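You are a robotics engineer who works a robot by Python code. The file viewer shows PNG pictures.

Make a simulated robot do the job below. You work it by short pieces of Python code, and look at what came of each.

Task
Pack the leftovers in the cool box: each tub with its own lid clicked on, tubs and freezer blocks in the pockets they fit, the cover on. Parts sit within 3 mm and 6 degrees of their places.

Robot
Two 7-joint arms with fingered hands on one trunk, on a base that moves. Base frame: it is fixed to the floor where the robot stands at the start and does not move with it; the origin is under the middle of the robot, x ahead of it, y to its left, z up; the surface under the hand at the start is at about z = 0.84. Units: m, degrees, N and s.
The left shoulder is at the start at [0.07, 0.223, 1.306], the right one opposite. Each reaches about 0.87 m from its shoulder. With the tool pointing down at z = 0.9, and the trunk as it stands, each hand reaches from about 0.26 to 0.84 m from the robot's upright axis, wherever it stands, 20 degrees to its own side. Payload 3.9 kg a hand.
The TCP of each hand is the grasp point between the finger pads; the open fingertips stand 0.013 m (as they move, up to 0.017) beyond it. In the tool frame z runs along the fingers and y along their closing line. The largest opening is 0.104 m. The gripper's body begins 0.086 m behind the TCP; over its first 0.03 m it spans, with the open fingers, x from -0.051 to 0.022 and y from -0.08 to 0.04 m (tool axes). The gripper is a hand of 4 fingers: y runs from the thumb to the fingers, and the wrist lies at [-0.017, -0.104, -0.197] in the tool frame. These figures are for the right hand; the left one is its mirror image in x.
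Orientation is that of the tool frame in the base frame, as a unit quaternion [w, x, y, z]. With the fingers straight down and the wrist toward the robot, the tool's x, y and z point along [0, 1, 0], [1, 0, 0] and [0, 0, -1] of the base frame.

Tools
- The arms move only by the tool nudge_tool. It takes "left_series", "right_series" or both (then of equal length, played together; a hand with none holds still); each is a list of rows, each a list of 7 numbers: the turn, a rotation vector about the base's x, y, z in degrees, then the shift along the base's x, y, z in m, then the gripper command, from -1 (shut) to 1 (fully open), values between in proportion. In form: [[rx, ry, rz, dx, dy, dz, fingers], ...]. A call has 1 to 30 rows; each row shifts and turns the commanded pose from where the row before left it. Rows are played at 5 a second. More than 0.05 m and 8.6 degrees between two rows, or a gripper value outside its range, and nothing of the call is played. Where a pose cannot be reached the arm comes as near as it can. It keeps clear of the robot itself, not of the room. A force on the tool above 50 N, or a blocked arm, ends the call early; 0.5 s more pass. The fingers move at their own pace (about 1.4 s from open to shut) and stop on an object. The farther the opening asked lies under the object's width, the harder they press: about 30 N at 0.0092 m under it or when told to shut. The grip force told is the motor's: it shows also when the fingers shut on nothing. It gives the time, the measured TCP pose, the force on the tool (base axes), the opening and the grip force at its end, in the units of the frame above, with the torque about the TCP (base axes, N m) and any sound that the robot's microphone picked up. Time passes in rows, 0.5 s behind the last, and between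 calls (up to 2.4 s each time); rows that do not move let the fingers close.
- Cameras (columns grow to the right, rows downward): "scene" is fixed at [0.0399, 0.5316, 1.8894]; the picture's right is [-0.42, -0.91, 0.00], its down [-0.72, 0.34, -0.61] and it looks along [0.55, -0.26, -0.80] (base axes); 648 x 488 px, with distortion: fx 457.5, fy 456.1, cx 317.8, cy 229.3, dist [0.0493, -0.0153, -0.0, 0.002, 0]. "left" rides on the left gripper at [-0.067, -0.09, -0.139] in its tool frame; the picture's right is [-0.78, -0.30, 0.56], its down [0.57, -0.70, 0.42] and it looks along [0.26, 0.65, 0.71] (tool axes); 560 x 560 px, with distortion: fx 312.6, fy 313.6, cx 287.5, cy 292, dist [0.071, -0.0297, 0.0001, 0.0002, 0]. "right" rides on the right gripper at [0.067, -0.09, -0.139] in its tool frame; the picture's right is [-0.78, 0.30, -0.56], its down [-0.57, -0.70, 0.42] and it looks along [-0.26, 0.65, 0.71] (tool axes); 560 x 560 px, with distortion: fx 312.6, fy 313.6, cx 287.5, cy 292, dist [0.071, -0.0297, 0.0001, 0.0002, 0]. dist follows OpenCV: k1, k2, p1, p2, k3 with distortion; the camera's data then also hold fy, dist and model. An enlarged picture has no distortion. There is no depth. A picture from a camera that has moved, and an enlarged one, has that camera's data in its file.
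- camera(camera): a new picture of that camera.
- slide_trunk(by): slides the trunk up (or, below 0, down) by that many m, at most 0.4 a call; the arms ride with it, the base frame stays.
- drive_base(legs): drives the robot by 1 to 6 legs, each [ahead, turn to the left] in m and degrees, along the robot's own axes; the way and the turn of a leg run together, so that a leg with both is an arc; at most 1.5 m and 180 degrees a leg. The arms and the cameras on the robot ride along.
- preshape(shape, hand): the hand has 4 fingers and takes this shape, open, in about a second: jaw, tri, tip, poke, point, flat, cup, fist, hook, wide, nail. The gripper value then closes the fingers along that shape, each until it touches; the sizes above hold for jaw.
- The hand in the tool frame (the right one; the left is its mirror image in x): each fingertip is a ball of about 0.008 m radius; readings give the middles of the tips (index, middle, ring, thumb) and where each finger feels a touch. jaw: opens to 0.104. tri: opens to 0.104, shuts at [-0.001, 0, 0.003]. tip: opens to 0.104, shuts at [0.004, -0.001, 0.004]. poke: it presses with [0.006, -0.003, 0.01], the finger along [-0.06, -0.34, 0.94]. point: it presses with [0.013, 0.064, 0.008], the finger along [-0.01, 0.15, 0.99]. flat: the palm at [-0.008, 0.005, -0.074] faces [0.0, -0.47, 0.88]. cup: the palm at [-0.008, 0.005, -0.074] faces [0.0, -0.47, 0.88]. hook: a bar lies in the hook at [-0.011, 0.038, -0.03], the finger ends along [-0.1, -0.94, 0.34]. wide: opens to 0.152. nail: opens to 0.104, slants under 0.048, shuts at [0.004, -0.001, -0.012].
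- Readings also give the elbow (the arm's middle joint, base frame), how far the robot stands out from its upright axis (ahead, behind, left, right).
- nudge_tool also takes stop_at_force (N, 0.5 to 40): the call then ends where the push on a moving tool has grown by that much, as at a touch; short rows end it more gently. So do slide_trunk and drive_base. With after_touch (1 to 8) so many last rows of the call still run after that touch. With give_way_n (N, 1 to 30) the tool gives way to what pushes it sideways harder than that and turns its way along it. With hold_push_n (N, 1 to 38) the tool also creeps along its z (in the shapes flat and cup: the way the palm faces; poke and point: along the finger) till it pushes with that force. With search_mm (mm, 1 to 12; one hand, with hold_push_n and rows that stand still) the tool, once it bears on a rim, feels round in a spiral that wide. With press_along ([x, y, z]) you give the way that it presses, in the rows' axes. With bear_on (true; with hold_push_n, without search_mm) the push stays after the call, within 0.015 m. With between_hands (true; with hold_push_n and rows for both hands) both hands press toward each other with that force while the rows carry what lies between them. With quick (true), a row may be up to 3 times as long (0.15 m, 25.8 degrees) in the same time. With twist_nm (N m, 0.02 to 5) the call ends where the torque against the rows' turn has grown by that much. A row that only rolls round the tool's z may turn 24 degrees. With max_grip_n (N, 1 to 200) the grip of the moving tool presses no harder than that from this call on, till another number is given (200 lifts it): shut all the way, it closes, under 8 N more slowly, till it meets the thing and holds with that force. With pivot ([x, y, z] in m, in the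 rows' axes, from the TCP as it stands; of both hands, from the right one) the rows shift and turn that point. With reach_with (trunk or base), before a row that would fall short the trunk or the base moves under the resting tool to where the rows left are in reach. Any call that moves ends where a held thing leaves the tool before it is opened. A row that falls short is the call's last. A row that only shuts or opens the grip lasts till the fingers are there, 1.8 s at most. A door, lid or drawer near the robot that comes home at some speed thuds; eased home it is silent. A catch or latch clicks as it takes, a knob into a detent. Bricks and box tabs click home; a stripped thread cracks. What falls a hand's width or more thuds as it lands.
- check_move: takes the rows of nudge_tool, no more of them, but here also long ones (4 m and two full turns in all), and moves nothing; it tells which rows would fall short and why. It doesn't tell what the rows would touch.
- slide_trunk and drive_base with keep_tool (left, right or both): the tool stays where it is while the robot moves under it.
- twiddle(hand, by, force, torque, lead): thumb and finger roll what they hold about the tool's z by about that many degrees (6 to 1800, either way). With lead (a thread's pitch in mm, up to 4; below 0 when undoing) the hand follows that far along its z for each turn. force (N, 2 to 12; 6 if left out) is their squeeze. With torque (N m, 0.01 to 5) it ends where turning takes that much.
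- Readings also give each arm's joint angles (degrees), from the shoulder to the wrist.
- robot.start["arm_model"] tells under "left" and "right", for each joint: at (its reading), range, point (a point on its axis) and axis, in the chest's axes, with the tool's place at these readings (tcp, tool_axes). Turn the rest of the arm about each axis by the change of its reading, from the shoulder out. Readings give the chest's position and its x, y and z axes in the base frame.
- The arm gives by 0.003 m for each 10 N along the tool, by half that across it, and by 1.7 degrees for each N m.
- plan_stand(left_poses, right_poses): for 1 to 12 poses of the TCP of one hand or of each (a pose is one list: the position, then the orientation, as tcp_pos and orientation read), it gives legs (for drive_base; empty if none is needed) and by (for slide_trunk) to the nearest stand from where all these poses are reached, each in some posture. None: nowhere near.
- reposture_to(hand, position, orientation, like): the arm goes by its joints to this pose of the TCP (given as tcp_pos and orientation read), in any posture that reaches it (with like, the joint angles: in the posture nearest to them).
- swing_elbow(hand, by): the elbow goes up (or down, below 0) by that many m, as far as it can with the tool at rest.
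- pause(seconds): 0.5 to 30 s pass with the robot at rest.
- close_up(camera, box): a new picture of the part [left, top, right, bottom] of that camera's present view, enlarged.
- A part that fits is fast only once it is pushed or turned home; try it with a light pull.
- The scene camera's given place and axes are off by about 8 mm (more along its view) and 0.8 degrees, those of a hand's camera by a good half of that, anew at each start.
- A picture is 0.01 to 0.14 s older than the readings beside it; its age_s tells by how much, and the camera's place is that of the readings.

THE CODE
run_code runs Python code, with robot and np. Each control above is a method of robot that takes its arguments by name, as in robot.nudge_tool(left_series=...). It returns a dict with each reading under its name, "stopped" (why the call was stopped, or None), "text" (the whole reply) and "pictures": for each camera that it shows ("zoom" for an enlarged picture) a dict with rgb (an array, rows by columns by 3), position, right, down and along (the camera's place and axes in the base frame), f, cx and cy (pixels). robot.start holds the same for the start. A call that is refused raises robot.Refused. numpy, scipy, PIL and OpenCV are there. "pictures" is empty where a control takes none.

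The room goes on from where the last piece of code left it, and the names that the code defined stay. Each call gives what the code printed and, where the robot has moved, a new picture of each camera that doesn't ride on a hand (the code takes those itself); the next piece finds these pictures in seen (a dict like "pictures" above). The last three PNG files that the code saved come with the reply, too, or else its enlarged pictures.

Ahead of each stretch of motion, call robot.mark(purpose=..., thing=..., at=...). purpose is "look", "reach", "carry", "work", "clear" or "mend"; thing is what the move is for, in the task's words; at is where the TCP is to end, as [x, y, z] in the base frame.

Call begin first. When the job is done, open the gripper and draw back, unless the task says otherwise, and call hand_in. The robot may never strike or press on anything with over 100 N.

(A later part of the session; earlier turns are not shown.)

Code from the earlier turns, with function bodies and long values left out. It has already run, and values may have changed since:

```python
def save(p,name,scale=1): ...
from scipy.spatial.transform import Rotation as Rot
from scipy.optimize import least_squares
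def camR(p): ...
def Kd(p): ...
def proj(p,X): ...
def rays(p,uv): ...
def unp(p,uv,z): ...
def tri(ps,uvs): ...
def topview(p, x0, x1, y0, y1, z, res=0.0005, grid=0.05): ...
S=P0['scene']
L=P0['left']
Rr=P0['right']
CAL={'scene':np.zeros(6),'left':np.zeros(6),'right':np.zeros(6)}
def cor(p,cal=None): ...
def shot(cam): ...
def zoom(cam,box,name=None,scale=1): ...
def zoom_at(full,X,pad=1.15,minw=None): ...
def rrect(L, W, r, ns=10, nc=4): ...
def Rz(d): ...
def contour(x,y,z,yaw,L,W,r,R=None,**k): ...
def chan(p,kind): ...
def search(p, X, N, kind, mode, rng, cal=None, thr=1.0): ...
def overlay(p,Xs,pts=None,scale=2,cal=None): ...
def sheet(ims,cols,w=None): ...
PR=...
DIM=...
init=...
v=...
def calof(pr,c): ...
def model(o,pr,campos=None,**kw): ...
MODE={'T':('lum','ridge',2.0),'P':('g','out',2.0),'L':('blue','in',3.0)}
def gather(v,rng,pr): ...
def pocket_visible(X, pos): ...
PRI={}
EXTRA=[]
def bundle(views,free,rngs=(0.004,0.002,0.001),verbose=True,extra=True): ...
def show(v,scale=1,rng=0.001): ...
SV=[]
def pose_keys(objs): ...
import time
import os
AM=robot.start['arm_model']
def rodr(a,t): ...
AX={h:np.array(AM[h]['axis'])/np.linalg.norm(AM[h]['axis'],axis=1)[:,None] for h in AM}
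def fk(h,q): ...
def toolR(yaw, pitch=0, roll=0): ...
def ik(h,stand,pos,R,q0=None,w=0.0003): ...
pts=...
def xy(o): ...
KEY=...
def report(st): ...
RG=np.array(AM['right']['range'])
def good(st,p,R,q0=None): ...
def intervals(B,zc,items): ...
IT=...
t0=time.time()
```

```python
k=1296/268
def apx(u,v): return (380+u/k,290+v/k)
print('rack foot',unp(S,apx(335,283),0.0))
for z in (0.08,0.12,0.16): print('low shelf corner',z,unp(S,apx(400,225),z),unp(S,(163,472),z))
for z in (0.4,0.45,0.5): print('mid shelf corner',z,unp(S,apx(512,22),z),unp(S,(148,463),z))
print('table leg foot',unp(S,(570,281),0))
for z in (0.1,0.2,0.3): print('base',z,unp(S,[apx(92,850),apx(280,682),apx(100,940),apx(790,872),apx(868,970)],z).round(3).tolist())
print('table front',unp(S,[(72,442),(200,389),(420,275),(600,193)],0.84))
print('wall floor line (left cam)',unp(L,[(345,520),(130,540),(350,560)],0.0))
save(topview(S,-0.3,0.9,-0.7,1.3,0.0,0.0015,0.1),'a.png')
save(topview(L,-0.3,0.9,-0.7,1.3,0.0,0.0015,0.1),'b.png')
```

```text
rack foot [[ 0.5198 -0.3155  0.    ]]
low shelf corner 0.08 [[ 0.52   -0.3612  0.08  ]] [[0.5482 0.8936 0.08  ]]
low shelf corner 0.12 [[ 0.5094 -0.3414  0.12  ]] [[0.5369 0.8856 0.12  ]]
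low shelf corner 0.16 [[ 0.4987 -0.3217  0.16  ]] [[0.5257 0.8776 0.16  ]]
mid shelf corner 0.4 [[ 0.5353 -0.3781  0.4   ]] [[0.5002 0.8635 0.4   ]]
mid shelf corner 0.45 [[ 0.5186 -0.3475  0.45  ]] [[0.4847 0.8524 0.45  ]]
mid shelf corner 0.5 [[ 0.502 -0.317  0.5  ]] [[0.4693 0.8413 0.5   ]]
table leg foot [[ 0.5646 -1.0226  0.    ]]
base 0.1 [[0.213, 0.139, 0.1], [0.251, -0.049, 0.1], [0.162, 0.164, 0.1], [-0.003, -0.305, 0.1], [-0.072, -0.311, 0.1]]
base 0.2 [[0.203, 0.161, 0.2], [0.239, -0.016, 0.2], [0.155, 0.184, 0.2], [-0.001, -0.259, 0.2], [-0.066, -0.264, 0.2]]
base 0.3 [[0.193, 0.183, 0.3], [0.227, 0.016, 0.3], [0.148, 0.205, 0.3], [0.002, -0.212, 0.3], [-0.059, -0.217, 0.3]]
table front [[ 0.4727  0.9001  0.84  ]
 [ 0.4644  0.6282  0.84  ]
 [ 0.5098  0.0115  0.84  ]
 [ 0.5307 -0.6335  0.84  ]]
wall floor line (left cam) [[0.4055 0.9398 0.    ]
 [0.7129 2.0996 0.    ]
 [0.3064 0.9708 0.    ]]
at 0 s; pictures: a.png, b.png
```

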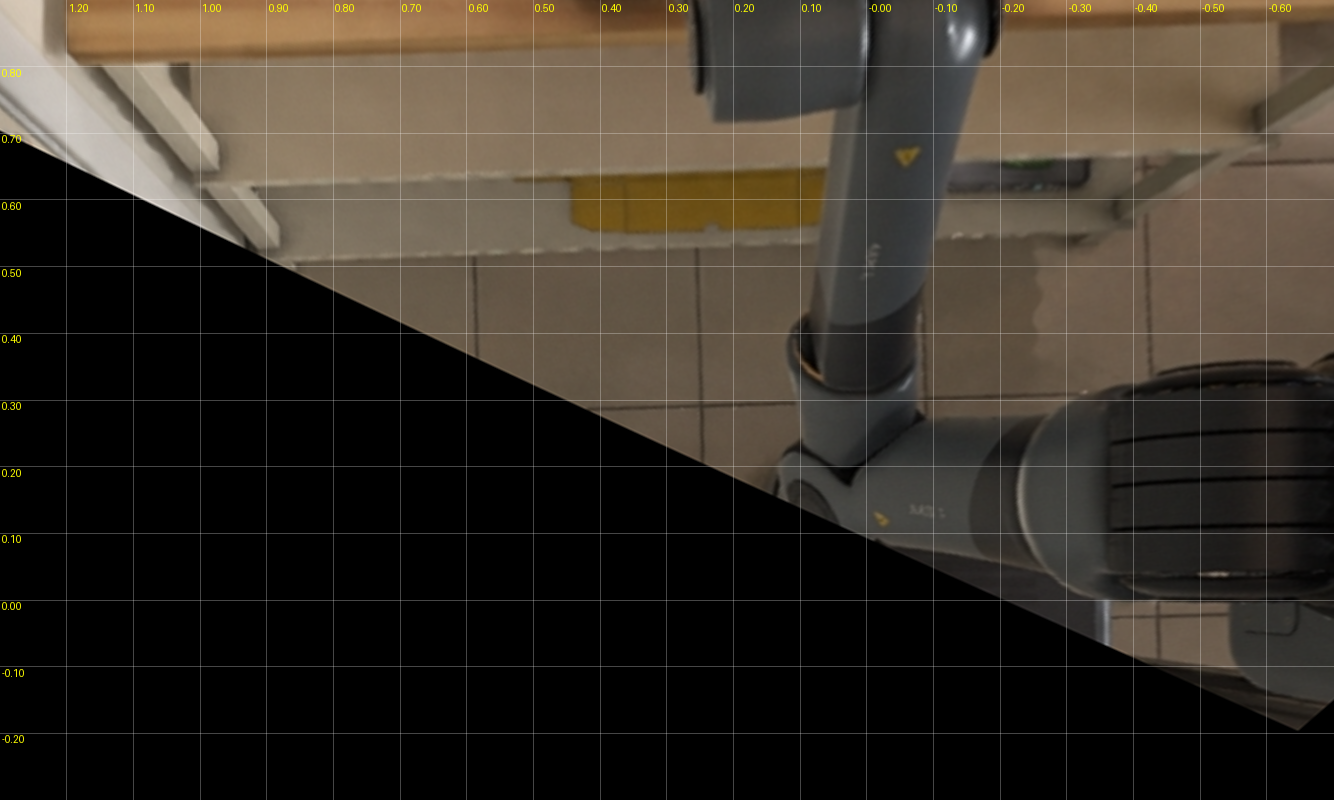

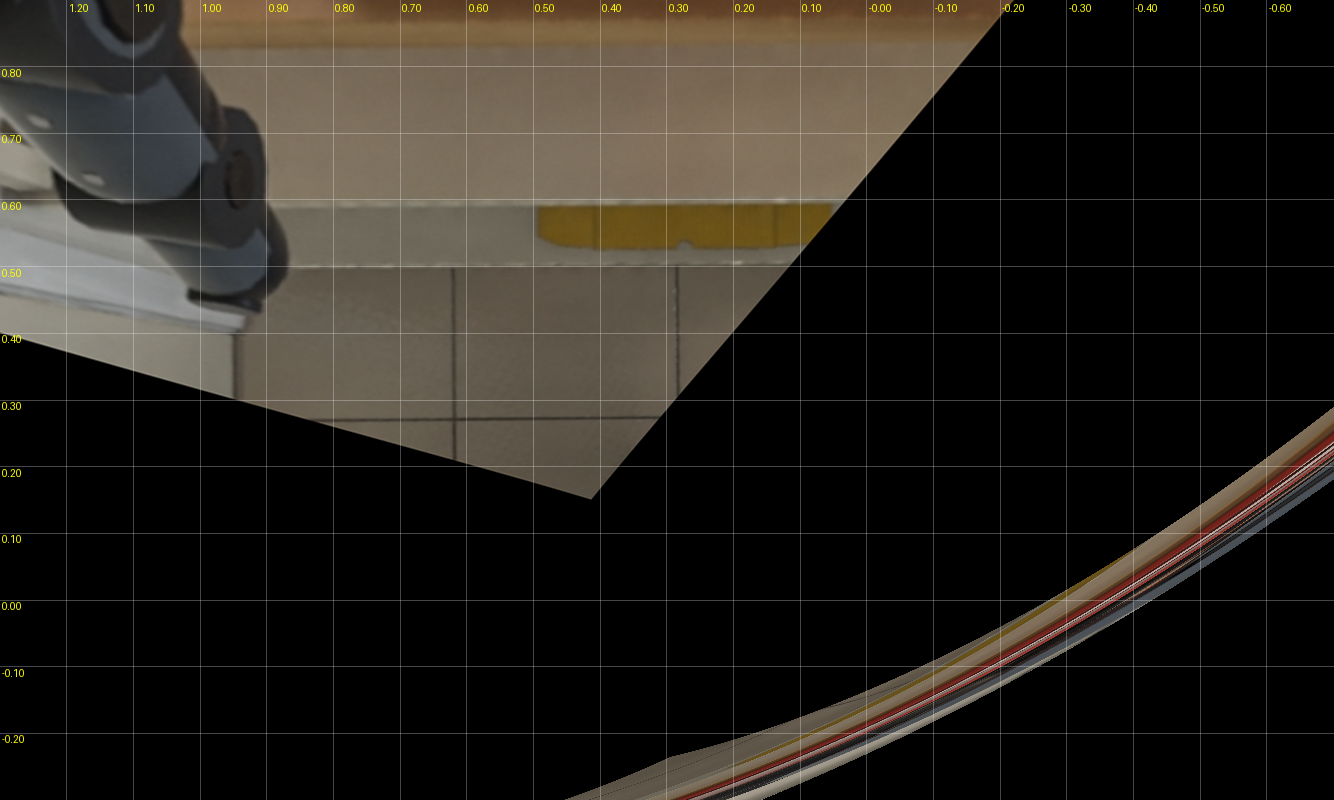

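```python
from functools import lru_cache
class Track(dict):
    def __init__(s,d): super().__init__(d); s.used=set()
    def __getitem__(s,k): s.used.add(k); return dict.__getitem__(s,k)
def Rz(d):
    c,s=np.cos(np.radians(d)),np.sin(np.radians(d)); return np.array([[c,-s,0],[s,c,0],[0,0,1.]])
def rv(v):
    t=np.linalg.norm(v); return np.eye(3) if t<1e-12 else rodr(v/t,t)
@lru_cache(None)
def _rr(ns,nc):
    A=[];N=[];t=(np.arange(ns)+.5)/ns*2-1
    for k,(sx,sy) in enumerate([(1,1),(-1,1),(-1,-1),(1,-1)]):
        n=np.array([np.cos(k*np.pi/2),np.sin(k*np.pi/2)]).round(); tg=np.array([-n[1],n[0]])
        A+=list(n+np.outer(t,tg));N+=[n]*ns
        an=k*np.pi/2+(np.arange(nc)+.5)/nc*np.pi/2; N+=list(np.c_[np.cos(an),np.sin(an)]);A+=[np.array([sx,sy])]*nc
    return np.array(A),np.array(N)
def rrect(L,W,r,ns=12,nc=3):
    if r is None:
        a=np.linspace(0,2*np.pi,4*(ns+nc),endpoint=False); n=np.c_[np.cos(a),np.sin(a)]; return n*W/2,n
    A,N=_rr(ns,nc); return A*[L/2-r,W/2-r]+r*N,N
def camR(p):
    return np.array([p['right'],p['down'],p['along']],float) if p.get('ortho') else (lambda u,s,vt:u@vt)(*np.linalg.svd(np.array([p['right'],p['down'],p['along']],float)))
def cor(p,cal=None):
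    c=CAL[p['cam']] if cal is None else cal
    if '_R' not in p: p['_R']=camR(p)
    R=p['_R']; q={k:p[k] for k in ('f','cx','cy','fy','dist','rgb','cam') if k in p}; q['ortho']=True
    q['position']=p['position']+R.T@c[3:]; q['right'],q['down'],q['along']=rv(c[:3])@R
    return q
def vcal(v,pr):
    c=calof(pr,v['p']['cam'])
    return c+calof(pr,v['pid']) if v.get('pid') else c
PR.update({'box.x':0.658,'box.y':0.305,'Li':0.358,'Wi':0.229,'ri':0.006,'tw':0.005,'zr':0.922,'z0':0.84,
 'C.x':0.945,'C.y':0.347,'C.a':92,'zc':0.852,'Lc':0.370,'Wc':0.255,'rc':0.012,
 'K1.x':0.924,'K1.y':0.618,'K1.a':80,'K2.x':0.951,'K2.y':0.818,'K2.a':108,'zk':0.905,'rk':0.005})
def model(o,pr,campos=None,**kw):
    k,n=o[0],o[1:]
    if k=='B':
        if o=='Bin':
            X,N=contour(pr['box.x'],pr['box.y'],pr['zp'],pr['pyaw'],pr['Li'],pr['Wi'],pr['ri'],ns=24)
            if campos is not None: X[((campos-X)*N).sum(1)>0,2]=pr['zr']
        else:
            X,N=contour(pr['box.x'],pr['box.y'],pr['zr'],pr['pyaw'],pr['Li']+2*pr['tw'],pr['Wi']+2*pr['tw'],pr['ri']+pr['tw'],ns=24)
            if campos is not None: X[((campos-X)*N).sum(1)>0,2]=pr['z0']
        return X,N
    x,y,a=[pr[o+'.'+s] for s in 'xya']
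    if k=='C': return contour(x,y,pr['zc'],a,pr['Lc'],pr['Wc'],pr['rc'],ns=24)
    if k=='K':
        X,N=contour(x,y,pr['zk']-0.0015,a,pr['Lb'],pr['Wb'],pr['rk'])
        if campos is not None: X[((campos-X)*N).sum(1)>0,2]=pr['z0']+0.004
        return X,N
    Ln,Wn=DIM[n]; L_,W_=pr[Ln],pr[Wn]; rnd=n in('rnd','rs')
    if k=='T': return contour(x,y,pr['zt'],a,L_-0.0015,W_-0.0015,None if rnd else pr['rt'],**kw)
    if k=='P': return contour(x,y,pr['zp'],pr['pyaw'],L_+2*pr['dp'],W_+2*pr['dp'],None if rnd else pr['rp'],**kw)
    if k=='L':
        X,N=contour(x,y,pr['zl'],a,L_+2*pr['dl'],W_+2*pr['dl'],None if rnd else pr['rl'],**kw)
        if campos is not None:
            near=((campos-X)*N).sum(1)>0; X[near,2]-=pr['hl']-0.0003; X[~near,2]-=0.0005
        return X,N
MODE.update({'Bin':('red','out',3.0),'Bout':('red','in',2.0),'C':('min','in',3.0),'K':('teal','in',2.5)})
def pocket_visible(X,pos):
    t=(PR['zr']-X[:,2])/(pos[2]-X[:,2]); Q=X+(pos-X)*t[:,None]
    l=(Q-[PR['box.x'],PR['box.y'],0])@Rz(PR['pyaw'])
    return (abs(l[:,0])<PR['Li']/2-0.001)&(abs(l[:,1])<PR['Wi']/2-0.001)
def gather(v,rng,pr):
    p=v['p']; cal=vcal(v,pr); pos=cor(p,cal)['position']; out=[]
    for o in v['objs']:
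        X,N=model(o,pr,pos); kind,mode,thr=MODE.get(o) or MODE[o[0]]
        m,n,ok,mp=search(p,X,N,kind,mode,rng,cal,thr)
        d=pos-X; f=(d*N).sum(1)/np.linalg.norm(d,axis=1)
        if o[0] in 'LKB': ok&=abs(f)>0.06
        if o[0]=='C': ok&=f<0
        if o[0]=='P' or o=='Bin': ok&=pocket_visible(X-N*0.003,pos)
        if 'mask' in v: ok&=v['mask'](p,m)
        out.append((o,m,n,ok,mp,pos))
    return out
def step(f): return 0.01 if (f.endswith('.a') or f=='pyaw') else 1e-5
def bundle(views,free,rngs=(0.004,0.002,0.001),verbose=True,extra=True,its=4):
    free=list(dict.fromkeys(free)); ix={f:i for i,f in enumerate(free)}; st=np.array([step(f) for f in free])
    for rng in rngs:
        blocks=[]
        for v in views:
            for o,m,n,ok,mp,pos in gather(v,rng,PR):
                if ok.sum()<4: continue
                def fn(pr,v=v,o=o,m=m[ok],n=n[ok],ok=ok,mp=mp,pos=pos):
                    return ((proj(cor(v['p'],vcal(v,pr)),model(o,pr,pos)[0][ok])-m)*n).sum(1)*mp/0.0003
                blocks.append((fn,True,v,o))
        if extra: blocks+=[(e,False,None,None) for e in EXTRA]
        for it in range(its):
            H=np.eye(len(free))*1e-8;g=np.zeros(len(free));rep=[]
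            for fn,rob,v,o in blocks:
                pr=Track(PR); r=np.asarray(fn(pr),float); ks=[k for k in pr.used if k in ix]; rep.append((v,o,r))
                if not ks: continue
                J=[]
                for k in ks:
                    b=PR[k]; pr[k]=b+step(k); J.append(np.asarray(fn(pr))-r); pr[k]=b
                J=np.array(J).T; c=max(1,rng/0.0003/3/(it+1))
                w=(0.15*v.get('w',1)/(1+(r/c)**2)) if rob else np.ones(len(r)); I=[ix[k] for k in ks]
                H[np.ix_(I,I)]+=J.T@(J*w[:,None]); g[I]+=J.T@(w*r)
            for f in free:
                if f in PRI: s=step(f)/PRI[f][1]; H[ix[f],ix[f]]+=s*s; g[ix[f]]+=s*(PR[f]-PRI[f][0])/PRI[f][1]
                else: H[ix[f],ix[f]]+=(1e-5/0.02)**2
            dx=-np.linalg.solve(H,g)*st
            for f,d in zip(free,dx): PR[f]=float(PR[f]+d)
    global SD; SD=dict(zip(free,np.sqrt(np.diag(np.linalg.inv(H)))*st))
    for c in CAL: CAL[c]=calof(PR,c)
    if verbose:
        d={}
        for v,o,r in rep:
            if v is None: print('extra',r.round(1))
            else: d.setdefault(v.get('pid') or v['p']['cam'],[]).append('%s:%d/%.2f'%(o,len(r),np.median(abs(r))*0.3))
        for k in d: print(k,' '.join(d[k]))
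def show(v,scale=1,rng=0.001):
    g=gather(v,rng,PR); cal=vcal(v,PR); pos=cor(v['p'],cal)['position']
    return overlay(v['p'],[model(o,PR,pos)[0] for o in v['objs']],np.concatenate([m[ok] for o,m,n,ok,mp,_ in g]),scale,cal)
def pose_keys(objs): return [o+'.'+a for o in objs if o[0]!='B' for a in 'xya' if not(a=='a' and (o[0]=='P' or o[1:] in('rnd','rs')))]
SB=[dict(p=zoom('scene',b),objs=['Bin','Bout']) for b in ([200,215,308,296],[290,185,398,266],[215,265,323,346],[290,235,398,316])]
SC=[dict(p=zoom('scene',b),objs=['C']) for b in ([165,175,273,256],[225,145,333,226])]
SK=[dict(p=zoom_at(S,model(o,PR)[0]),objs=[o]) for o in('K1','K2')]
t0=time.time()
bundle(SB+SC+SK+[v for v in SV if v['objs'][0][0]=='P'],pose_keys(['C','K1','K2','Pb1','Pb2','Pbean'])+['box.x','box.y','Li','Wi','tw','zr','Lc','Wc','Lb','Wb','zk'],rngs=(0.008,0.004,0.0015))
print(time.time()-t0,{k:round(float(PR[k]),4) for k in SD})
save(sheet([show(v) for v in SB+SC+SK],3),'a.png')
```

```text
scene Bin:30/0.19 Bout:18/0.18 Bin:33/0.29 Bout:37/0.35 Bin:18/0.57 Bout:9/0.17 Bin:11/0.26 Bout:10/0.24 C:13/0.05 C:41/0.32 K1:55/0.10 K2:20/0.05 Plong:59/0.08 Pnug:60/0.10 Pcar:58/0.09 Ppea:57/0.04 Prnd:60/0.11 Prs:60/0.08 Pbean:25/0.06 Pb1:42/0.04 Pb2:42/0.04
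1.3935644626617432 {'C.x': 0.9745, 'C.y': 0.3435, 'C.a': 92.666, 'K1.x': 0.9347, 'K1.y': 0.6195, 'K1.a': 79.5369, 'K2.x': 0.9634, 'K2.y': 0.8201, 'K2.a': 107.8951, 'Pb1.x': 0.5795, 'Pb1.y': 0.256, 'Pb2.x': 0.5833, 'Pb2.y': 0.1733, 'Pbean.x': 0.5738, 'Pbean.y': 0.4174, 'box.x': 0.6542, 'box.y': 0.3055, 'Li': 0.3632, 'Wi': 0.2414, 'tw': 0.0032, 'zr': 0.9251, 'Lc': 0.3741, 'Wc': 0.205, 'Lb': 0.0585, 'Wb': 0.0337, 'zk': 0.8895}
at 0 s; pictures: a.png
```

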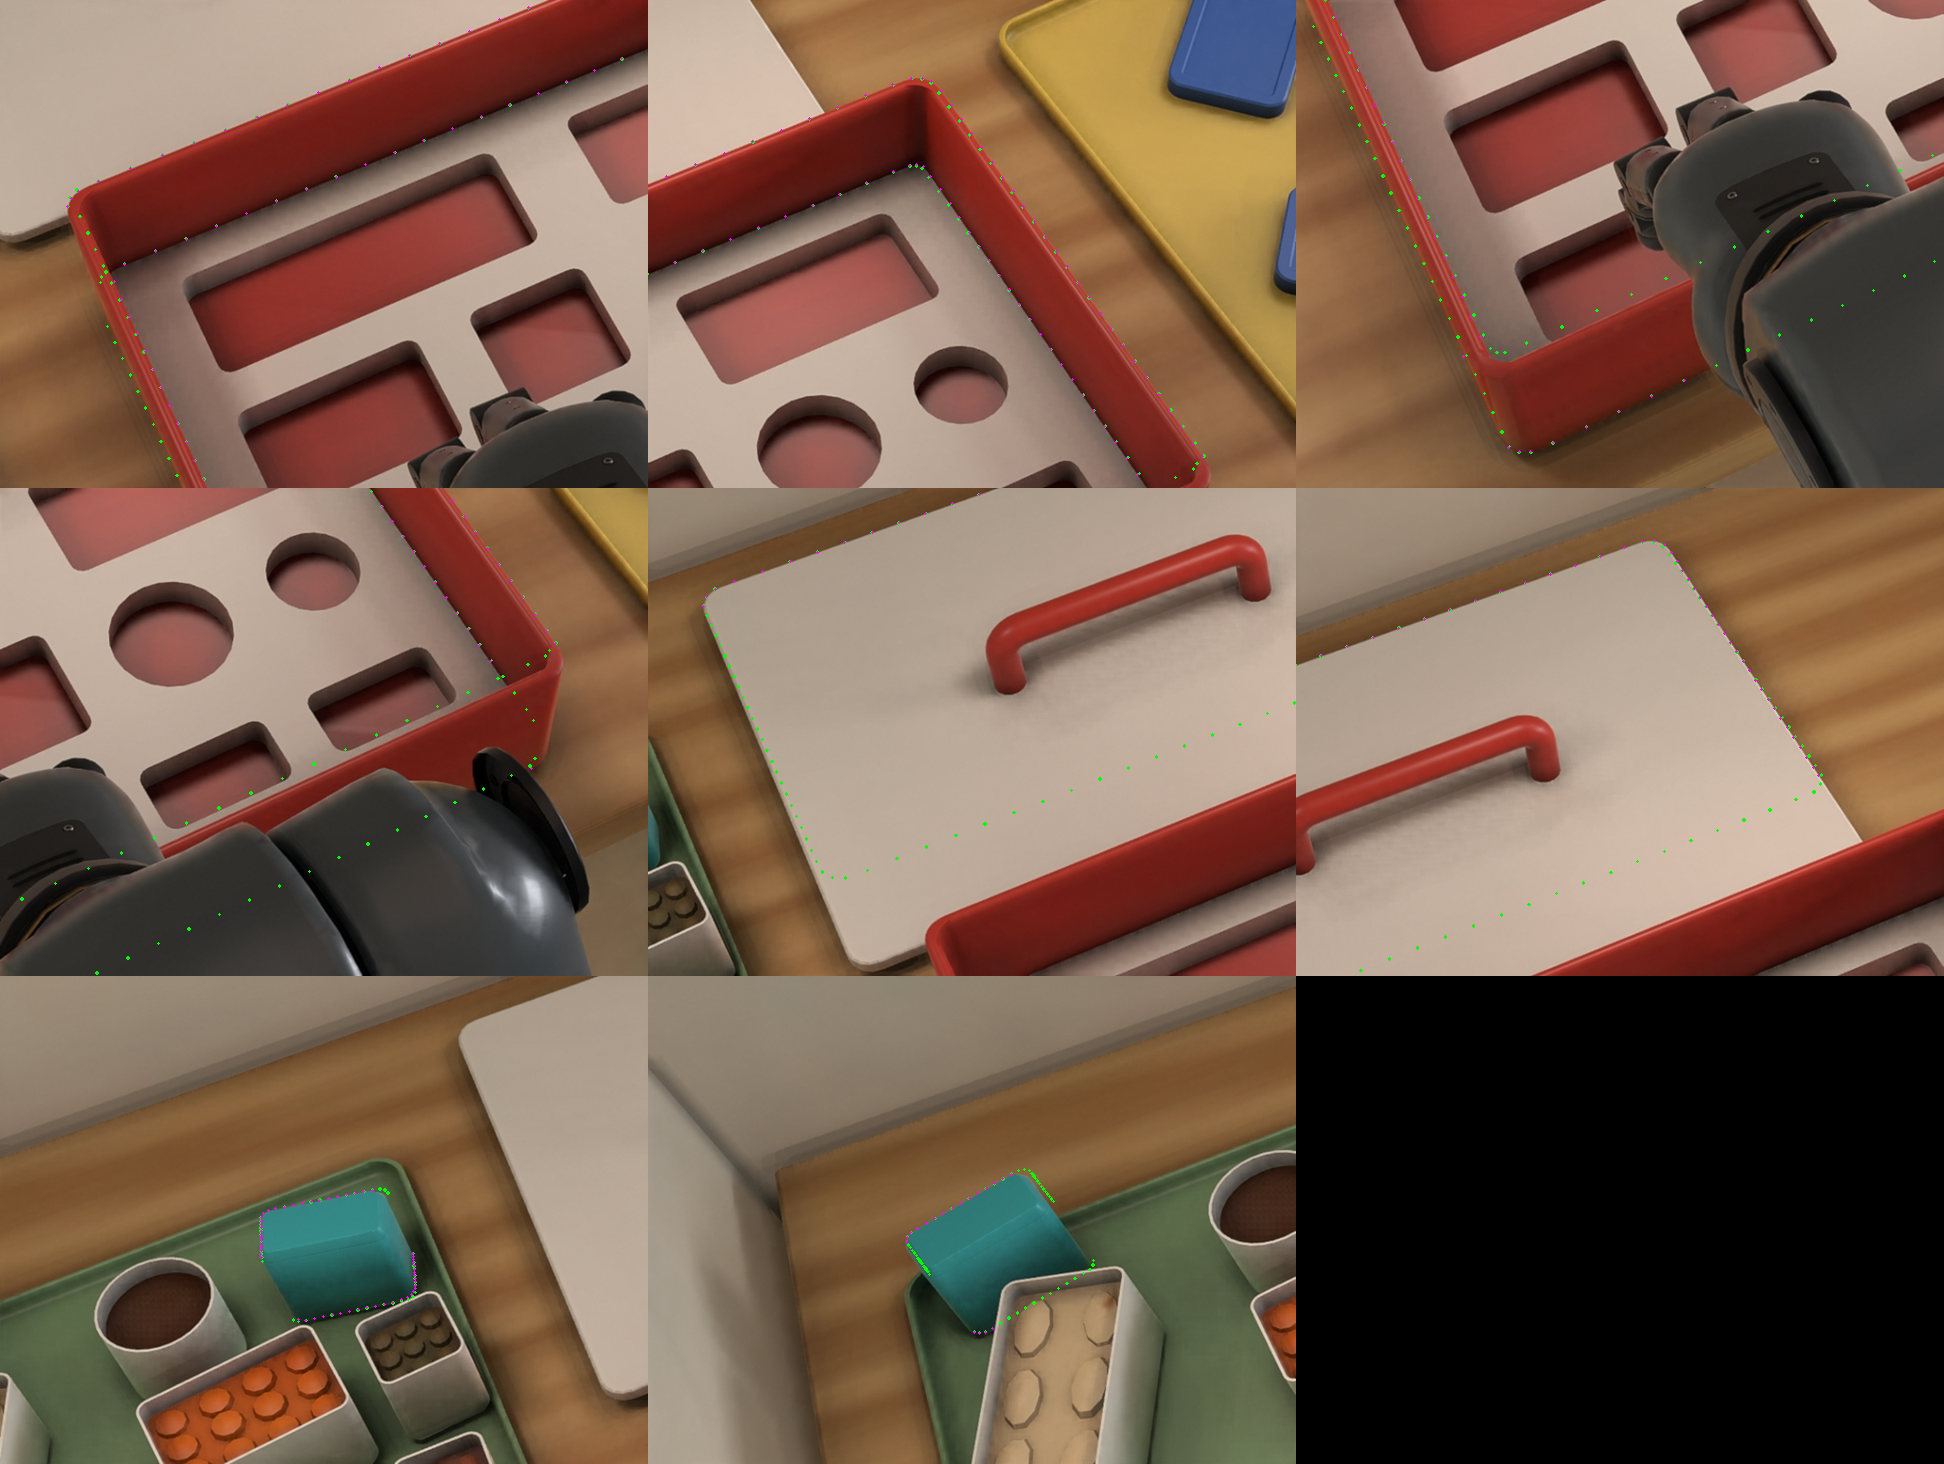

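```python
PR.update({'Wb':0.029,'Wi':0.249,'box.x':0.650,'Li':0.360,'tw':0.005,'zr':0.922,'Wc':0.259,'C.x':0.947,'C.y':0.342,'zk':0.90,'K1.x':0.927,'K2.x':0.955})
for c,sr,sp in (('scene',0.8,0.008),('left',0.45,0.0045),('right',0.45,0.0045)):
    for i in range(3): PRI[c+str(i)]=(0,np.radians(sr)); PRI[c+str(i+3)]=(0,sp)
PRI['zl']=(0.853,0.004);PRI['zp']=(0.865,0.01);PRI['zt']=(0.895,0.01)
def ptres(p,o,zk,uv,sig=1.0):
    return lambda pr:(proj(cor(p,calof(pr,p['cam'])),[pr[o+'.x'],pr[o+'.y'],pr[zk]])[0]-(np.array(uv)-.5)/2)/sig
EXTRA[:]=[ptres(L,o,'zp',uv) for o,uv in dict(Prnd=(816,408),Prs=(906,340),Ppea=(728,476),Pnug=(803,333),Pcar=(632,548)).items()]+[ptres(Rr,o,'zl',uv) for o,uv in dict(Lrnd=(289,424),Lrs=(246,495),Loli=(342,381),Lbean=(134,535),Llong=(155,345)).items()]
CAMK=lambda *cs:[c+str(i) for c in cs for i in range(6)]
SIZES=['hl','dl','dp','rt','rl','rp','W1','W2','Llong','Lnug','Lcar','Lbean','pyaw']
objs=[v['objs'][0] for v in SV]
def carry_along(fn):
    # keep objects that are not refitted where the scene camera sees them
    O={'box':'zp','C':'zc','K1':'zk','K2':'zk','Poli':'zp'}
    old={o:proj(cor(S),[PR[o+'.x'],PR[o+'.y'],PR[z]]) for o,z in O.items()}; fn()
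    for o,z in O.items(): PR[o+'.x'],PR[o+'.y']=unp(cor(S),old[o],PR[z])[0,:2]
pv=pocket_visible; pocket_visible=lambda X,pos:np.ones(len(X),bool)
carry_along(lambda:bundle(SV,pose_keys(objs)+SIZES+CAMK('scene','left','right')+['zl','zp','zt'],rngs=(0.001,),its=6))
pocket_visible=pv
print({k:round(float(PR[k]),4) for k in SD if '.' not in k})
LV=[dict(p=zoom_at(L,np.concatenate([model(o,PR)[0] for o in os_])),objs=os_) for os_ in (['Pnug','Prnd','Prs'],['Plong','Pcar','Ppea'],['Pbean','Poli','Pb1'],['Lcar'])]
RV=[dict(p=zoom_at(Rr,np.concatenate([model(o,PR)[0] for o in os_])),objs=os_) for os_ in (['Lrnd','Loli','Lrs'],['Llong','Lcar'],['Lbean','Lpea'])]
save(sheet([show(v) for v in LV+RV],4),'a.png')
```

```text
extra [0.4 0. ]
extra [0.1 0.1]
extra [ 0.3 -0.3]
extra [-1.3  0.2]
extra [ 0.4 -0. ]
extra [-1.4  0.4]
extra [-1.   0.6]
extra [-1.   0.5]
extra [0.7 0.8]
extra [ 2.4 -2.3]
scene Tlong:60/0.03 Tnug:60/0.03 Tcar:60/0.03 Tpea:60/0.02 Trnd:60/0.08 Trs:60/0.01 Tbean:60/0.05 Toli:60/0.03 Llong:59/0.07 Lnug:47/0.04 Lcar:48/0.03 Lpea:60/0.19 Lbean:60/0.13 Lrs:55/0.07 Lrnd:55/0.14 Loli:58/0.09 Plong:59/0.04 Pnug:60/0.04 Pcar:58/0.04 Ppea:57/0.07 Prnd:60/0.11 Prs:60/0.04 Pbean:27/0.03 Pb1:46/0.02 Pb2:44/0.04
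{'hl': 0.0088, 'dl': 0.0031, 'dp': 0.0012, 'rt': 0.0056, 'rl': 0.0098, 'rp': 0.0063, 'W1': 0.0533, 'W2': 0.0402, 'Llong': 0.1504, 'Lnug': 0.1104, 'Lcar': 0.0824, 'Lbean': 0.0755, 'pyaw': 91.5615, 'scene0': 0.0074, 'scene1': 0.0052, 'scene2': -0.0178, 'scene3': 0.0006, 'scene4': 0.0059, 'scene5': -0.0042, 'left0': 0.0034, 'left1': 0.002, 'left2': 0.0037, 'left3': 0.0006, 'left4': 0.0005, 'left5': 0.0022, 'right0': 0.0005, 'right1': -0.0, 'right2': -0.0082, 'right3': 0.0004, 'right4': 0.0007, 'right5': 0.0031, 'zl': 0.8569, 'zp': 0.8637, 'zt': 0.8939}
at 0 s; pictures: none, as the robot has not moved
```

```python
EXTRA[:]=[]
def allk(views): return pose_keys(sorted({o for v in views for o in v['objs']}))
carry_along(lambda:bundle(SV+LV+RV,allk(SV+LV+RV)+SIZES+CAMK('scene','left','right')+['zl','zp','zt','Lb','Wb'],rngs=(0.004,0.002,0.001)))
print({k:(round(float(PR[k]),4),round(float(SD[k]),4)) for k in SD if '.' not in k})
LB=[dict(p=zoom('left',b),objs=['Bin','Bout']) for b in ([360,70,560,270],[240,190,440,390])]
bundle(SB+LB,['box.x','box.y','Li','Wi','tw','zr','z0'],rngs=(0.005,0.003,0.0015))
print({k:round(float(PR[k]),4) for k in SD})
save(sheet([show(v) for v in LV+RV],4),'b.png'); save(sheet([show(v) for v in SB+LB],3),'c.png')
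```

```text
scene Tlong:60/0.03 Tnug:60/0.03 Tcar:60/0.02 Tpea:60/0.03 Trnd:60/0.06 Trs:60/0.03 Tbean:60/0.03 Toli:60/0.02 Llong:59/0.05 Lnug:48/0.05 Lcar:48/0.11 Lpea:60/0.12 Lbean:60/0.11 Lrs:55/0.18 Lrnd:56/0.22 Loli:58/0.24 Plong:59/0.06 Pnug:60/0.07 Pcar:59/0.07 Ppea:58/0.10 Prnd:60/0.07 Prs:60/0.03 Pbean:27/0.03 Pb1:60/0.02 Pb2:60/0.03
left Pnug:60/0.03 Prnd:60/0.09 Prs:60/0.04 Plong:47/0.02 Pcar:49/0.02 Ppea:60/0.05 Pbean:38/0.04 Poli:13/0.01 Pb1:42/0.02 Lcar:42/0.27
right Lrnd:57/0.06 Loli:50/0.05 Lrs:56/0.09 Llong:59/0.06 Lcar:33/0.11 Lbean:58/0.14 Lpea:26/0.10
{'hl': (0.0094, 0.0002), 'dl': (0.003, 0.0001), 'dp': (0.0011, 0.0001), 'rt': (0.0056, 0.0003), 'rl': (0.0096, 0.0003), 'rp': (0.0063, 0.0003), 'W1': (0.0533, 0.0003), 'W2': (0.0403, 0.0002), 'Llong': (0.1505, 0.0007), 'Lnug': (0.1105, 0.0005), 'Lcar': (0.0825, 0.0004), 'Lbean': (0.0755, 0.0004), 'pyaw': (91.4362, 0.2434), 'scene0': (0.0075, 0.0017), 'scene1': (0.005, 0.0028), 'scene2': (-0.0195, 0.0031), 'scene3': (-0.002, 0.0037), 'scene4': (0.0063, 0.003), 'scene5': (-0.0074, 0.0049), 'left0': (0.0053, 0.0026), 'left1': (0.0035, 0.0023), 'left2': (0.0034, 0.0028), 'left3': (0.0016, 0.0026), 'left4': (-0.0007, 0.0026), 'left5': (0.0056, 0.0025), 'right0': (-0.005, 0.0029), 'right1': (0.0068, 0.0029), 'right2': (-0.0072, 0.0031), 'right3': (-0.0003, 0.0032), 'right4': (0.0028, 0.003), 'right5': (0.0013, 0.0027), 'zl': (0.8578, 0.0026), 'zp': (0.865, 0.0027), 'zt': (0.8956, 0.0039), 'Lb': (0.0585, 0.0004), 'Wb': (0.0306, 0.0003)}
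scene Bin:19/0.06 Bout:18/0.10 Bin:33/0.04 Bout:37/0.05 Bin:9/0.18 Bin:24/0.03 Bout:10/0.21
left Bin:42/0.06 Bout:33/0.22 Bin:33/0.09 Bout:22/0.11
{'box.x': 0.6411, 'box.y': 0.3217, 'Li': 0.3596, 'Wi': 0.2438, 'tw': 0.0057, 'zr': 0.9217, 'z0': 0.84}
at 0 s; pictures: c.png
```

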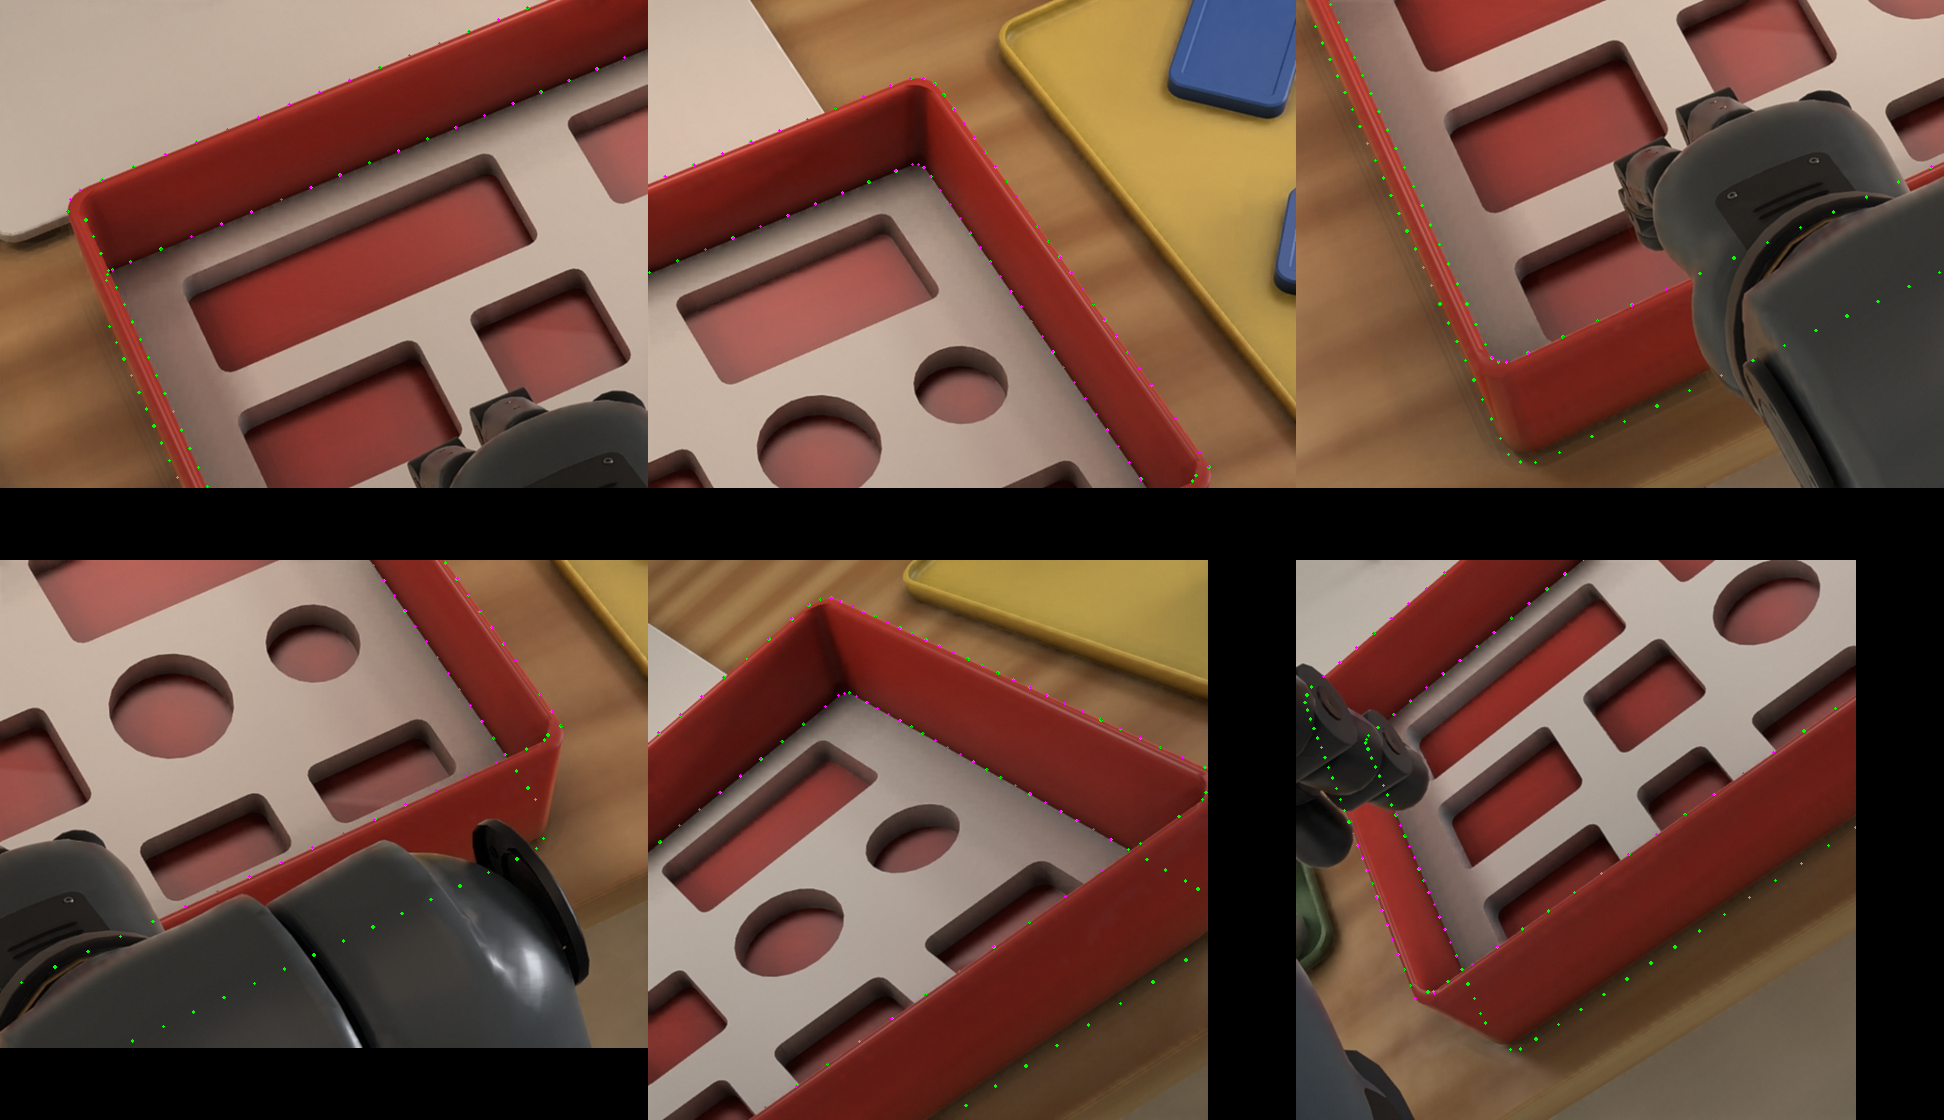

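```python
Sc=cor(S);Lc=cor(L)
bc=np.array([PR['box.x'],PR['box.y']])
for n in init['P']:
    l=(np.array(xy('P'+n))-bc)@Rz(PR['pyaw']-90)[:2,:2]; Ln,Wn=DIM[n]; e=PR['dl'] if n[0]!='b' or n=='bean' else 0
    hl,hw=PR[Ln]/2+e,PR[Wn]/2+e
    print(n,np.array(xy('P'+n)),'local',l,'x range',np.array([l[0]-hw,l[0]+hw]),'y range',np.array([l[1]-hl,l[1]+hl]))
print('walls',PR['Wi']/2,PR['Li']/2)
for k in 'TL':
    for n in init[k]: print(k+n,np.array(xy(k+n)),round(PR[k+n+'.a'],1))
print('rack foot',unp(Sc,apx(335,283),0.0),'low',unp(Sc,[apx(400,225),(163,472)],0.12),'mid',unp(Sc,[apx(512,22),(148,463)],0.45))
for z in (0.15,0.25): print('base',z,unp(Sc,[apx(92,850),apx(280,682),apx(100,940),apx(790,872),apx(868,970)],z).round(3).tolist())
print('table',unp(Sc,[(72,442),(420,275),(600,193),(39,236)],0.845))
print('left cam: table front, rack low front',unp(Lc,[(128,509),(310,403),(555,205)],0.845),unp(Lc,[(350,480),(560,380)],0.12))
print('shelf front',unp(Sc,[(0,184),(570,1)],1.31))
# tub height from the bottom edge of the carrot tub
v=SV[2]; ims=[]
for v in (SV[1],SV[3]):
    o=v['objs'][0]; X=model(o,PR)[0]
    ims.append(overlay(v['p'],[X-[0,0,h] for h in (0.046,0.050,0.054)],scale=2))
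save(sheet(ims,2),'a.png')
v=SV[17];X=model('Pnug',PR)[0]
save(overlay(v['p'],[X-[0,0,h] for h in (0.014,0.018,0.022)],scale=2),'b.png')
```

```text
long [0.7143 0.3985] local [0.0752 0.075 ] x range [0.0456 0.1048] y range [-0.0032  0.1532]
nug [0.7185 0.2286] local [ 0.0751 -0.095 ] x range [0.0454 0.1047] y range [-0.1532 -0.0367]
car [0.6376 0.4336] local [-0.0007  0.1119] x range [-0.0303  0.029 ] y range [0.0678 0.1561]
pea [0.6399 0.3386] local [-0.0008  0.017 ] x range [-0.0304  0.0289] y range [-0.0127  0.0466]
rnd [0.6419 0.2597] local [-0.0007 -0.062 ] x range [-0.0304  0.0289] y range [-0.0916 -0.0323]
rs [0.6436 0.1877] local [-0.0008 -0.134 ] x range [-0.0239  0.0223] y range [-0.1571 -0.1109]
bean [0.5647 0.4349] local [-0.0735  0.1151] x range [-0.0966 -0.0503] y range [0.0744 0.1558]
oli [0.5659 0.3474] local [-0.0745  0.0276] x range [-0.0976 -0.0514] y range [0.0044 0.0507]
b1 [0.5686 0.2739] local [-0.0736 -0.046 ] x range [-0.0889 -0.0583] y range [-0.0752 -0.0167]
b2 [0.5706 0.1919] local [-0.0737 -0.128 ] x range [-0.089  -0.0584] y range [-0.1572 -0.0987]
walls 0.1219018061790115 0.17980255072486023
Tlong [0.8418 0.8231] -16.1
Tnug [0.7008 0.6948] 14.3
Tcar [0.8428 0.688 ] 98.1
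Tpea [0.6876 0.7927] 46.9
Trnd [0.9156 0.7121] 0
Trs [0.6639 0.616 ] 0
Tbean [0.7465 0.6165] 0.8
Toli [0.8459 0.6122] 5.9
Llong [ 0.7503 -0.156 ] 3.6
Lnug [ 0.6222 -0.0372] 50.4
Lcar [ 0.7748 -0.0407] -44.3
Lpea [ 0.6227 -0.1499] 7.0
Lbean [ 0.6246 -0.2337] 93.2
Lrs [ 0.685  -0.2571] 0
Lrnd [ 0.7527 -0.2434] 0
Loli [ 0.8178 -0.2467] 1.4
Traceback (most recent call last):
  File "code15", line 11, in <module>
    print('rack foot',unp(Sc,apx(335,283),0.0),'low',unp(Sc,[apx(400,225),(163,472)],0.12),'mid',unp(Sc,[apx(512,22),(148,463)],0.45))
                             ~~~^^^^^^^^^
  File "code11", line 3, in apx
    def apx(u,v): return (380+u/k,290+v/k)
                              ~^~
TypeError: unsupported operand type(s) for /: 'int' and 'str'
at 0 s; pictures: none, as the robot has not moved
```

```python
def apx(u,v): return (380+u/4.836,290+v/4.836)
print('rack foot',unp(Sc,apx(335,283),0.0),'low',unp(Sc,[apx(400,225),(163,472)],0.12),'mid',unp(Sc,[apx(512,22),(148,463)],0.45))
for z in (0.15,0.25): print('base',z,unp(Sc,[apx(92,850),apx(280,682),apx(100,940),apx(790,872),apx(868,970)],z).round(3).tolist())
print('table',unp(Sc,[(72,442),(420,275),(600,193),(39,236)],0.845))
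print('left cam: table front, rack low front',unp(Lc,[(128,509),(310,403),(555,205)],0.845),unp(Lc,[(350,480),(560,380)],0.12))
print('shelf front',unp(Sc,[(0,184),(570,1)],1.31))
ims=[]
for v in (SV[1],SV[3]):
    o=v['objs'][0]; X=model(o,PR)[0]
    ims.append(overlay(v['p'],[X-[0,0,h] for h in (0.046,0.050,0.054)],scale=2))
save(sheet(ims,2),'a.png')
v=SV[17];X=model('Pnug',PR)[0]
save(overlay(v['p'],[X-[0,0,h] for h in (0.014,0.018,0.022)],scale=2),'b.png')
```

```text
rack foot [[ 0.4983 -0.277  -0.    ]] low [[ 0.4873 -0.3041  0.12  ]
 [ 0.536   0.9179  0.12  ]] mid [[ 0.4956 -0.3145  0.45  ]
 [ 0.4834  0.8796  0.45  ]]
base 0.15 [[0.195, 0.185, 0.15], [0.229, 0.004, 0.15], [0.146, 0.21, 0.15], [-0.019, -0.24, 0.15], [-0.086, -0.245, 0.15]]
base 0.25 [[0.186, 0.205, 0.25], [0.218, 0.034, 0.25], [0.14, 0.229, 0.25], [-0.016, -0.195, 0.25], [-0.079, -0.2, 0.25]]
table [[ 0.4711  0.9201  0.845 ]
 [ 0.4902  0.0357  0.845 ]
 [ 0.498  -0.5901  0.845 ]
 [ 1.0757  0.9281  0.845 ]]
left cam: table front, rack low front [[0.4732 0.9191 0.845 ]
 [0.4646 0.5289 0.845 ]
 [0.5217 0.1466 0.845 ]] [[0.4808 0.819  0.12  ]
 [0.4792 0.1454 0.12  ]]
shelf front [[ 0.7586  0.8017  1.31  ]
 [ 0.7806 -0.4864  1.31  ]]
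at 0 s; pictures: b.png
```

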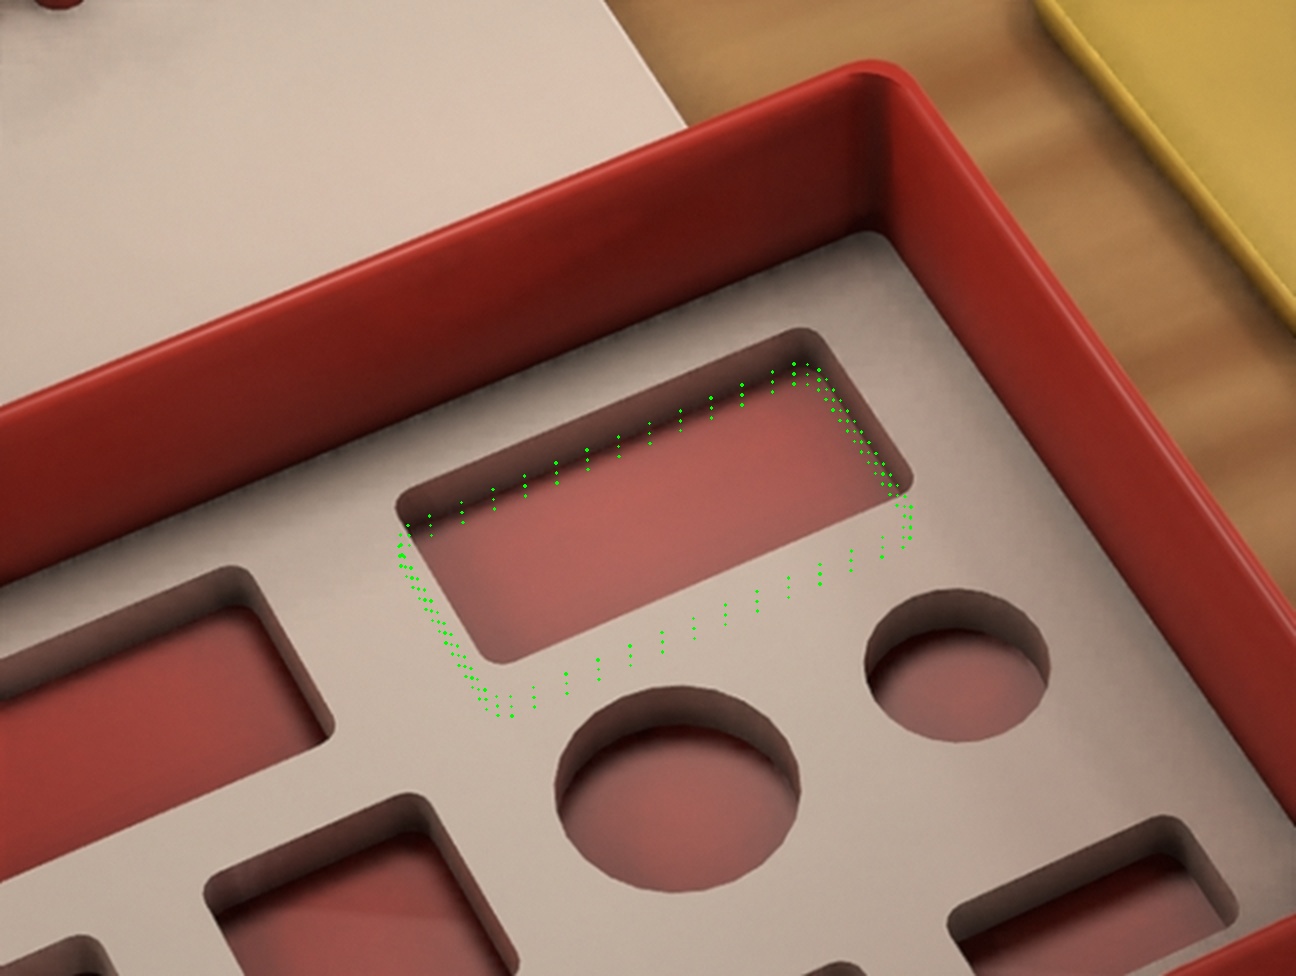

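```python
from scipy.spatial.transform import Slerp
from scipy.interpolate import CubicSpline
ST={'r':robot.start}; LOG=[]
def q2R(q): return Rot.from_quat([q[1],q[2],q[3],q[0]]).as_matrix()
def R2q(R): q=Rot.from_matrix(R).as_quat(); return [float(q[3]),float(q[0]),float(q[1]),float(q[2])]
def pose(h='right',r=None):
    r=r or ST['r']; return np.array(r[h+'_tcp_pos'],float),q2R(r[h+'_orientation'])
def yawof(R): return float(np.degrees(np.arctan2(R[1,1]-R[0,0],R[0,1]+R[1,0])))
def gval(w): return float(np.clip(w/0.052-1,-1,1))
def brief(r,h='right'):
    p,R=pose(h,r); print('t %.1f stop=%s'%(r['time'],r['stopped']),h,p,'yaw %.2f'%yawof(R),'z',R[:,2].round(4),'F',r[h+'_force'],'T',r[h+'_wrist_torque'],'open',r[h+'_opening'],'grip',r[h+'_finger_force'],'\n  q',r[h+'_joint angles'],'elbow',r[h+'_elbow'],'base',r['robot x, y, heading'],'chest z',r['chest position'][2])
    known=set(robot.start)
    for k in r:
        if k not in known: print('  ',k,':',r[k])
def done(r,h='right'):
    ST['r']=r; LOG.append(r); brief(r,h); return r
def path(p0,R0,wps,n=None,vmax=0.042,wmax=7.5,g0=None,g1=-1,gspan=(0,1),blend=0.04,ramp=2.5):
    # wps: list of (position, yaw or rotation); corners are rounded; returns rows and poses
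    P=[np.array(p0,float)]+[np.array(w[0],float) for w in wps]; Rs=[R0]+[toolR(w[1]) if np.isscalar(w[1]) else w[1] for w in wps]
    seg=[max(np.linalg.norm(P[i+1]-P[i])/vmax,np.degrees(Rot.from_matrix(Rs[i+1]@Rs[i].T).magnitude())/wmax,1e-3) for i in range(len(P)-1)]
    s=np.r_[0,np.cumsum(seg)]; ds=0.02; m=int(s[-1]/ds)+2; u=np.linspace(0,s[-1],m)
    X=np.c_[[np.interp(u,s,np.array(P)[:,j]) for j in range(3)]].T
    Q=Slerp(s,Rot.from_matrix(Rs))(u).as_quat()
    for i in range(1,m):
        if Q[i]@Q[i-1]<0: Q[i]*=-1
    A=np.c_[X,Q]
    if len(wps)>1 and blend:
        k=min(int(blend/vmax/ds),m-2); pad=np.r_[2*A[0]-A[k:0:-1],A,2*A[-1]-A[-2:-k-2:-1]]
        w=np.hanning(2*k+1); w/=w.sum(); A=np.c_[[np.convolve(pad[:,j],w,'valid') for j in range(7)]].T
    ramp=min(ramp,np.sqrt(s[-1]*ramp)); n=n or max(1,int(np.ceil(s[-1]+ramp)))
    t=np.linspace(0,n,400); vel=np.minimum(1,np.minimum(t,n-t)/min(ramp,n/2)); c=np.r_[0,np.cumsum((vel[1:]+vel[:-1]))]; c=c/c[-1]*s[-1]
    ui=np.interp(np.arange(n+1),t,c); B=np.c_[[np.interp(ui,u,A[:,j]) for j in range(7)]].T
    RR=Rot.from_quat(B[:,3:]); rows=[]
    for i in range(n):
        f=np.clip(((i+1)/n-gspan[0])/max(gspan[1]-gspan[0],1e-6),0,1); g=g1 if g0 is None else g0+(g1-g0)*f
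        rows.append([float(x) for x in np.r_[np.degrees((RR[i+1]*RR[i].inv()).as_rotvec()),B[i+1,:3]-B[i,:3],g]])
    return rows,B[:,:3]
def mark(purpose,thing,at): robot.mark(purpose=purpose,thing=thing,at=[float(round(x,4)) for x in at])
tgt=np.r_[xy('Lnug'),0.915]; yw=PR['Lnug.a']-90
rr,_=path(*pose(),[((0.60,-0.10,0.97),-32),(tgt,yw)],n=16,g0=1,g1=gval(0.076))
lr,_=path(*pose('left'),[((0.325,0.385,0.93),0),((0.17,0.32,0.73),0)],n=16,g1=1)
print(np.array(rr));print(np.abs(np.array(lr)[:,3:6]).max())
print(robot.check_move(left_series=lr,right_series=rr)['text'])
```

```text
[[ 0.001  -0.0019 -0.5915  0.0012  0.0058 -0.0025  0.9663]
 [ 0.0031 -0.0056 -1.7746  0.0037  0.0175 -0.0074  0.9327]
 [ 0.0049 -0.0089 -2.8093  0.0059  0.0277 -0.0117  0.899 ]
 [ 0.0052 -0.0094 -2.9575  0.0062  0.0291 -0.0123  0.8654]
 [ 0.0052 -0.0094 -2.9575  0.0062  0.0291 -0.0123  0.8317]
 [ 0.0052 -0.0094 -2.9575  0.0062  0.0291 -0.0123  0.7981]
 [ 0.0052 -0.0094 -2.9575  0.0062  0.0291 -0.0123  0.7644]
 [ 0.0052 -0.0094 -2.9575  0.0062  0.0291 -0.0123  0.7308]
 [ 0.0052 -0.0094 -2.9575  0.0062  0.0291 -0.0123  0.6971]
 [ 0.0052 -0.0094 -2.9575  0.0062  0.0291 -0.0123  0.6635]
 [ 0.0052 -0.0094 -2.9575  0.0062  0.0291 -0.0123  0.6298]
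 [ 0.0044 -0.008  -2.9412  0.0065  0.0283 -0.0135  0.5962]
 [ 0.0011 -0.0021 -2.8719  0.0078  0.0247 -0.0187  0.5625]
 [ 0.     -0.     -2.7054  0.0079  0.0223 -0.0195  0.5288]
 [ 0.      0.     -1.7088  0.005   0.0141 -0.0123  0.4952]
 [ 0.      0.     -0.5696  0.0017  0.0047 -0.0041  0.4615]]
0.03185972784120028
left hand would fall short: row 5, 6, 7, 8, 9, 10, 11, 12, 13, 14, 15, 16 (row 5: the arm would meet the robot's body; short by 0.01 m and 0.0 degrees; another posture of the arm reaches the last pose; with reach_with the robot looks for a place from which the rows are in reach)
left fingertips at the last pose, as now bent (base frame): [[0.229, 0.307, 0.726], [0.23, 0.33, 0.725], [0.23, 0.354, 0.729], [0.11, 0.319, 0.728]]
right fingertips at the last pose, as now bent (base frame): [[0.675, -0.065, 0.913], [0.661, -0.083, 0.912], [0.645, -0.101, 0.916], [0.576, 0.002, 0.915]]
at 0 s; pictures: scene
```

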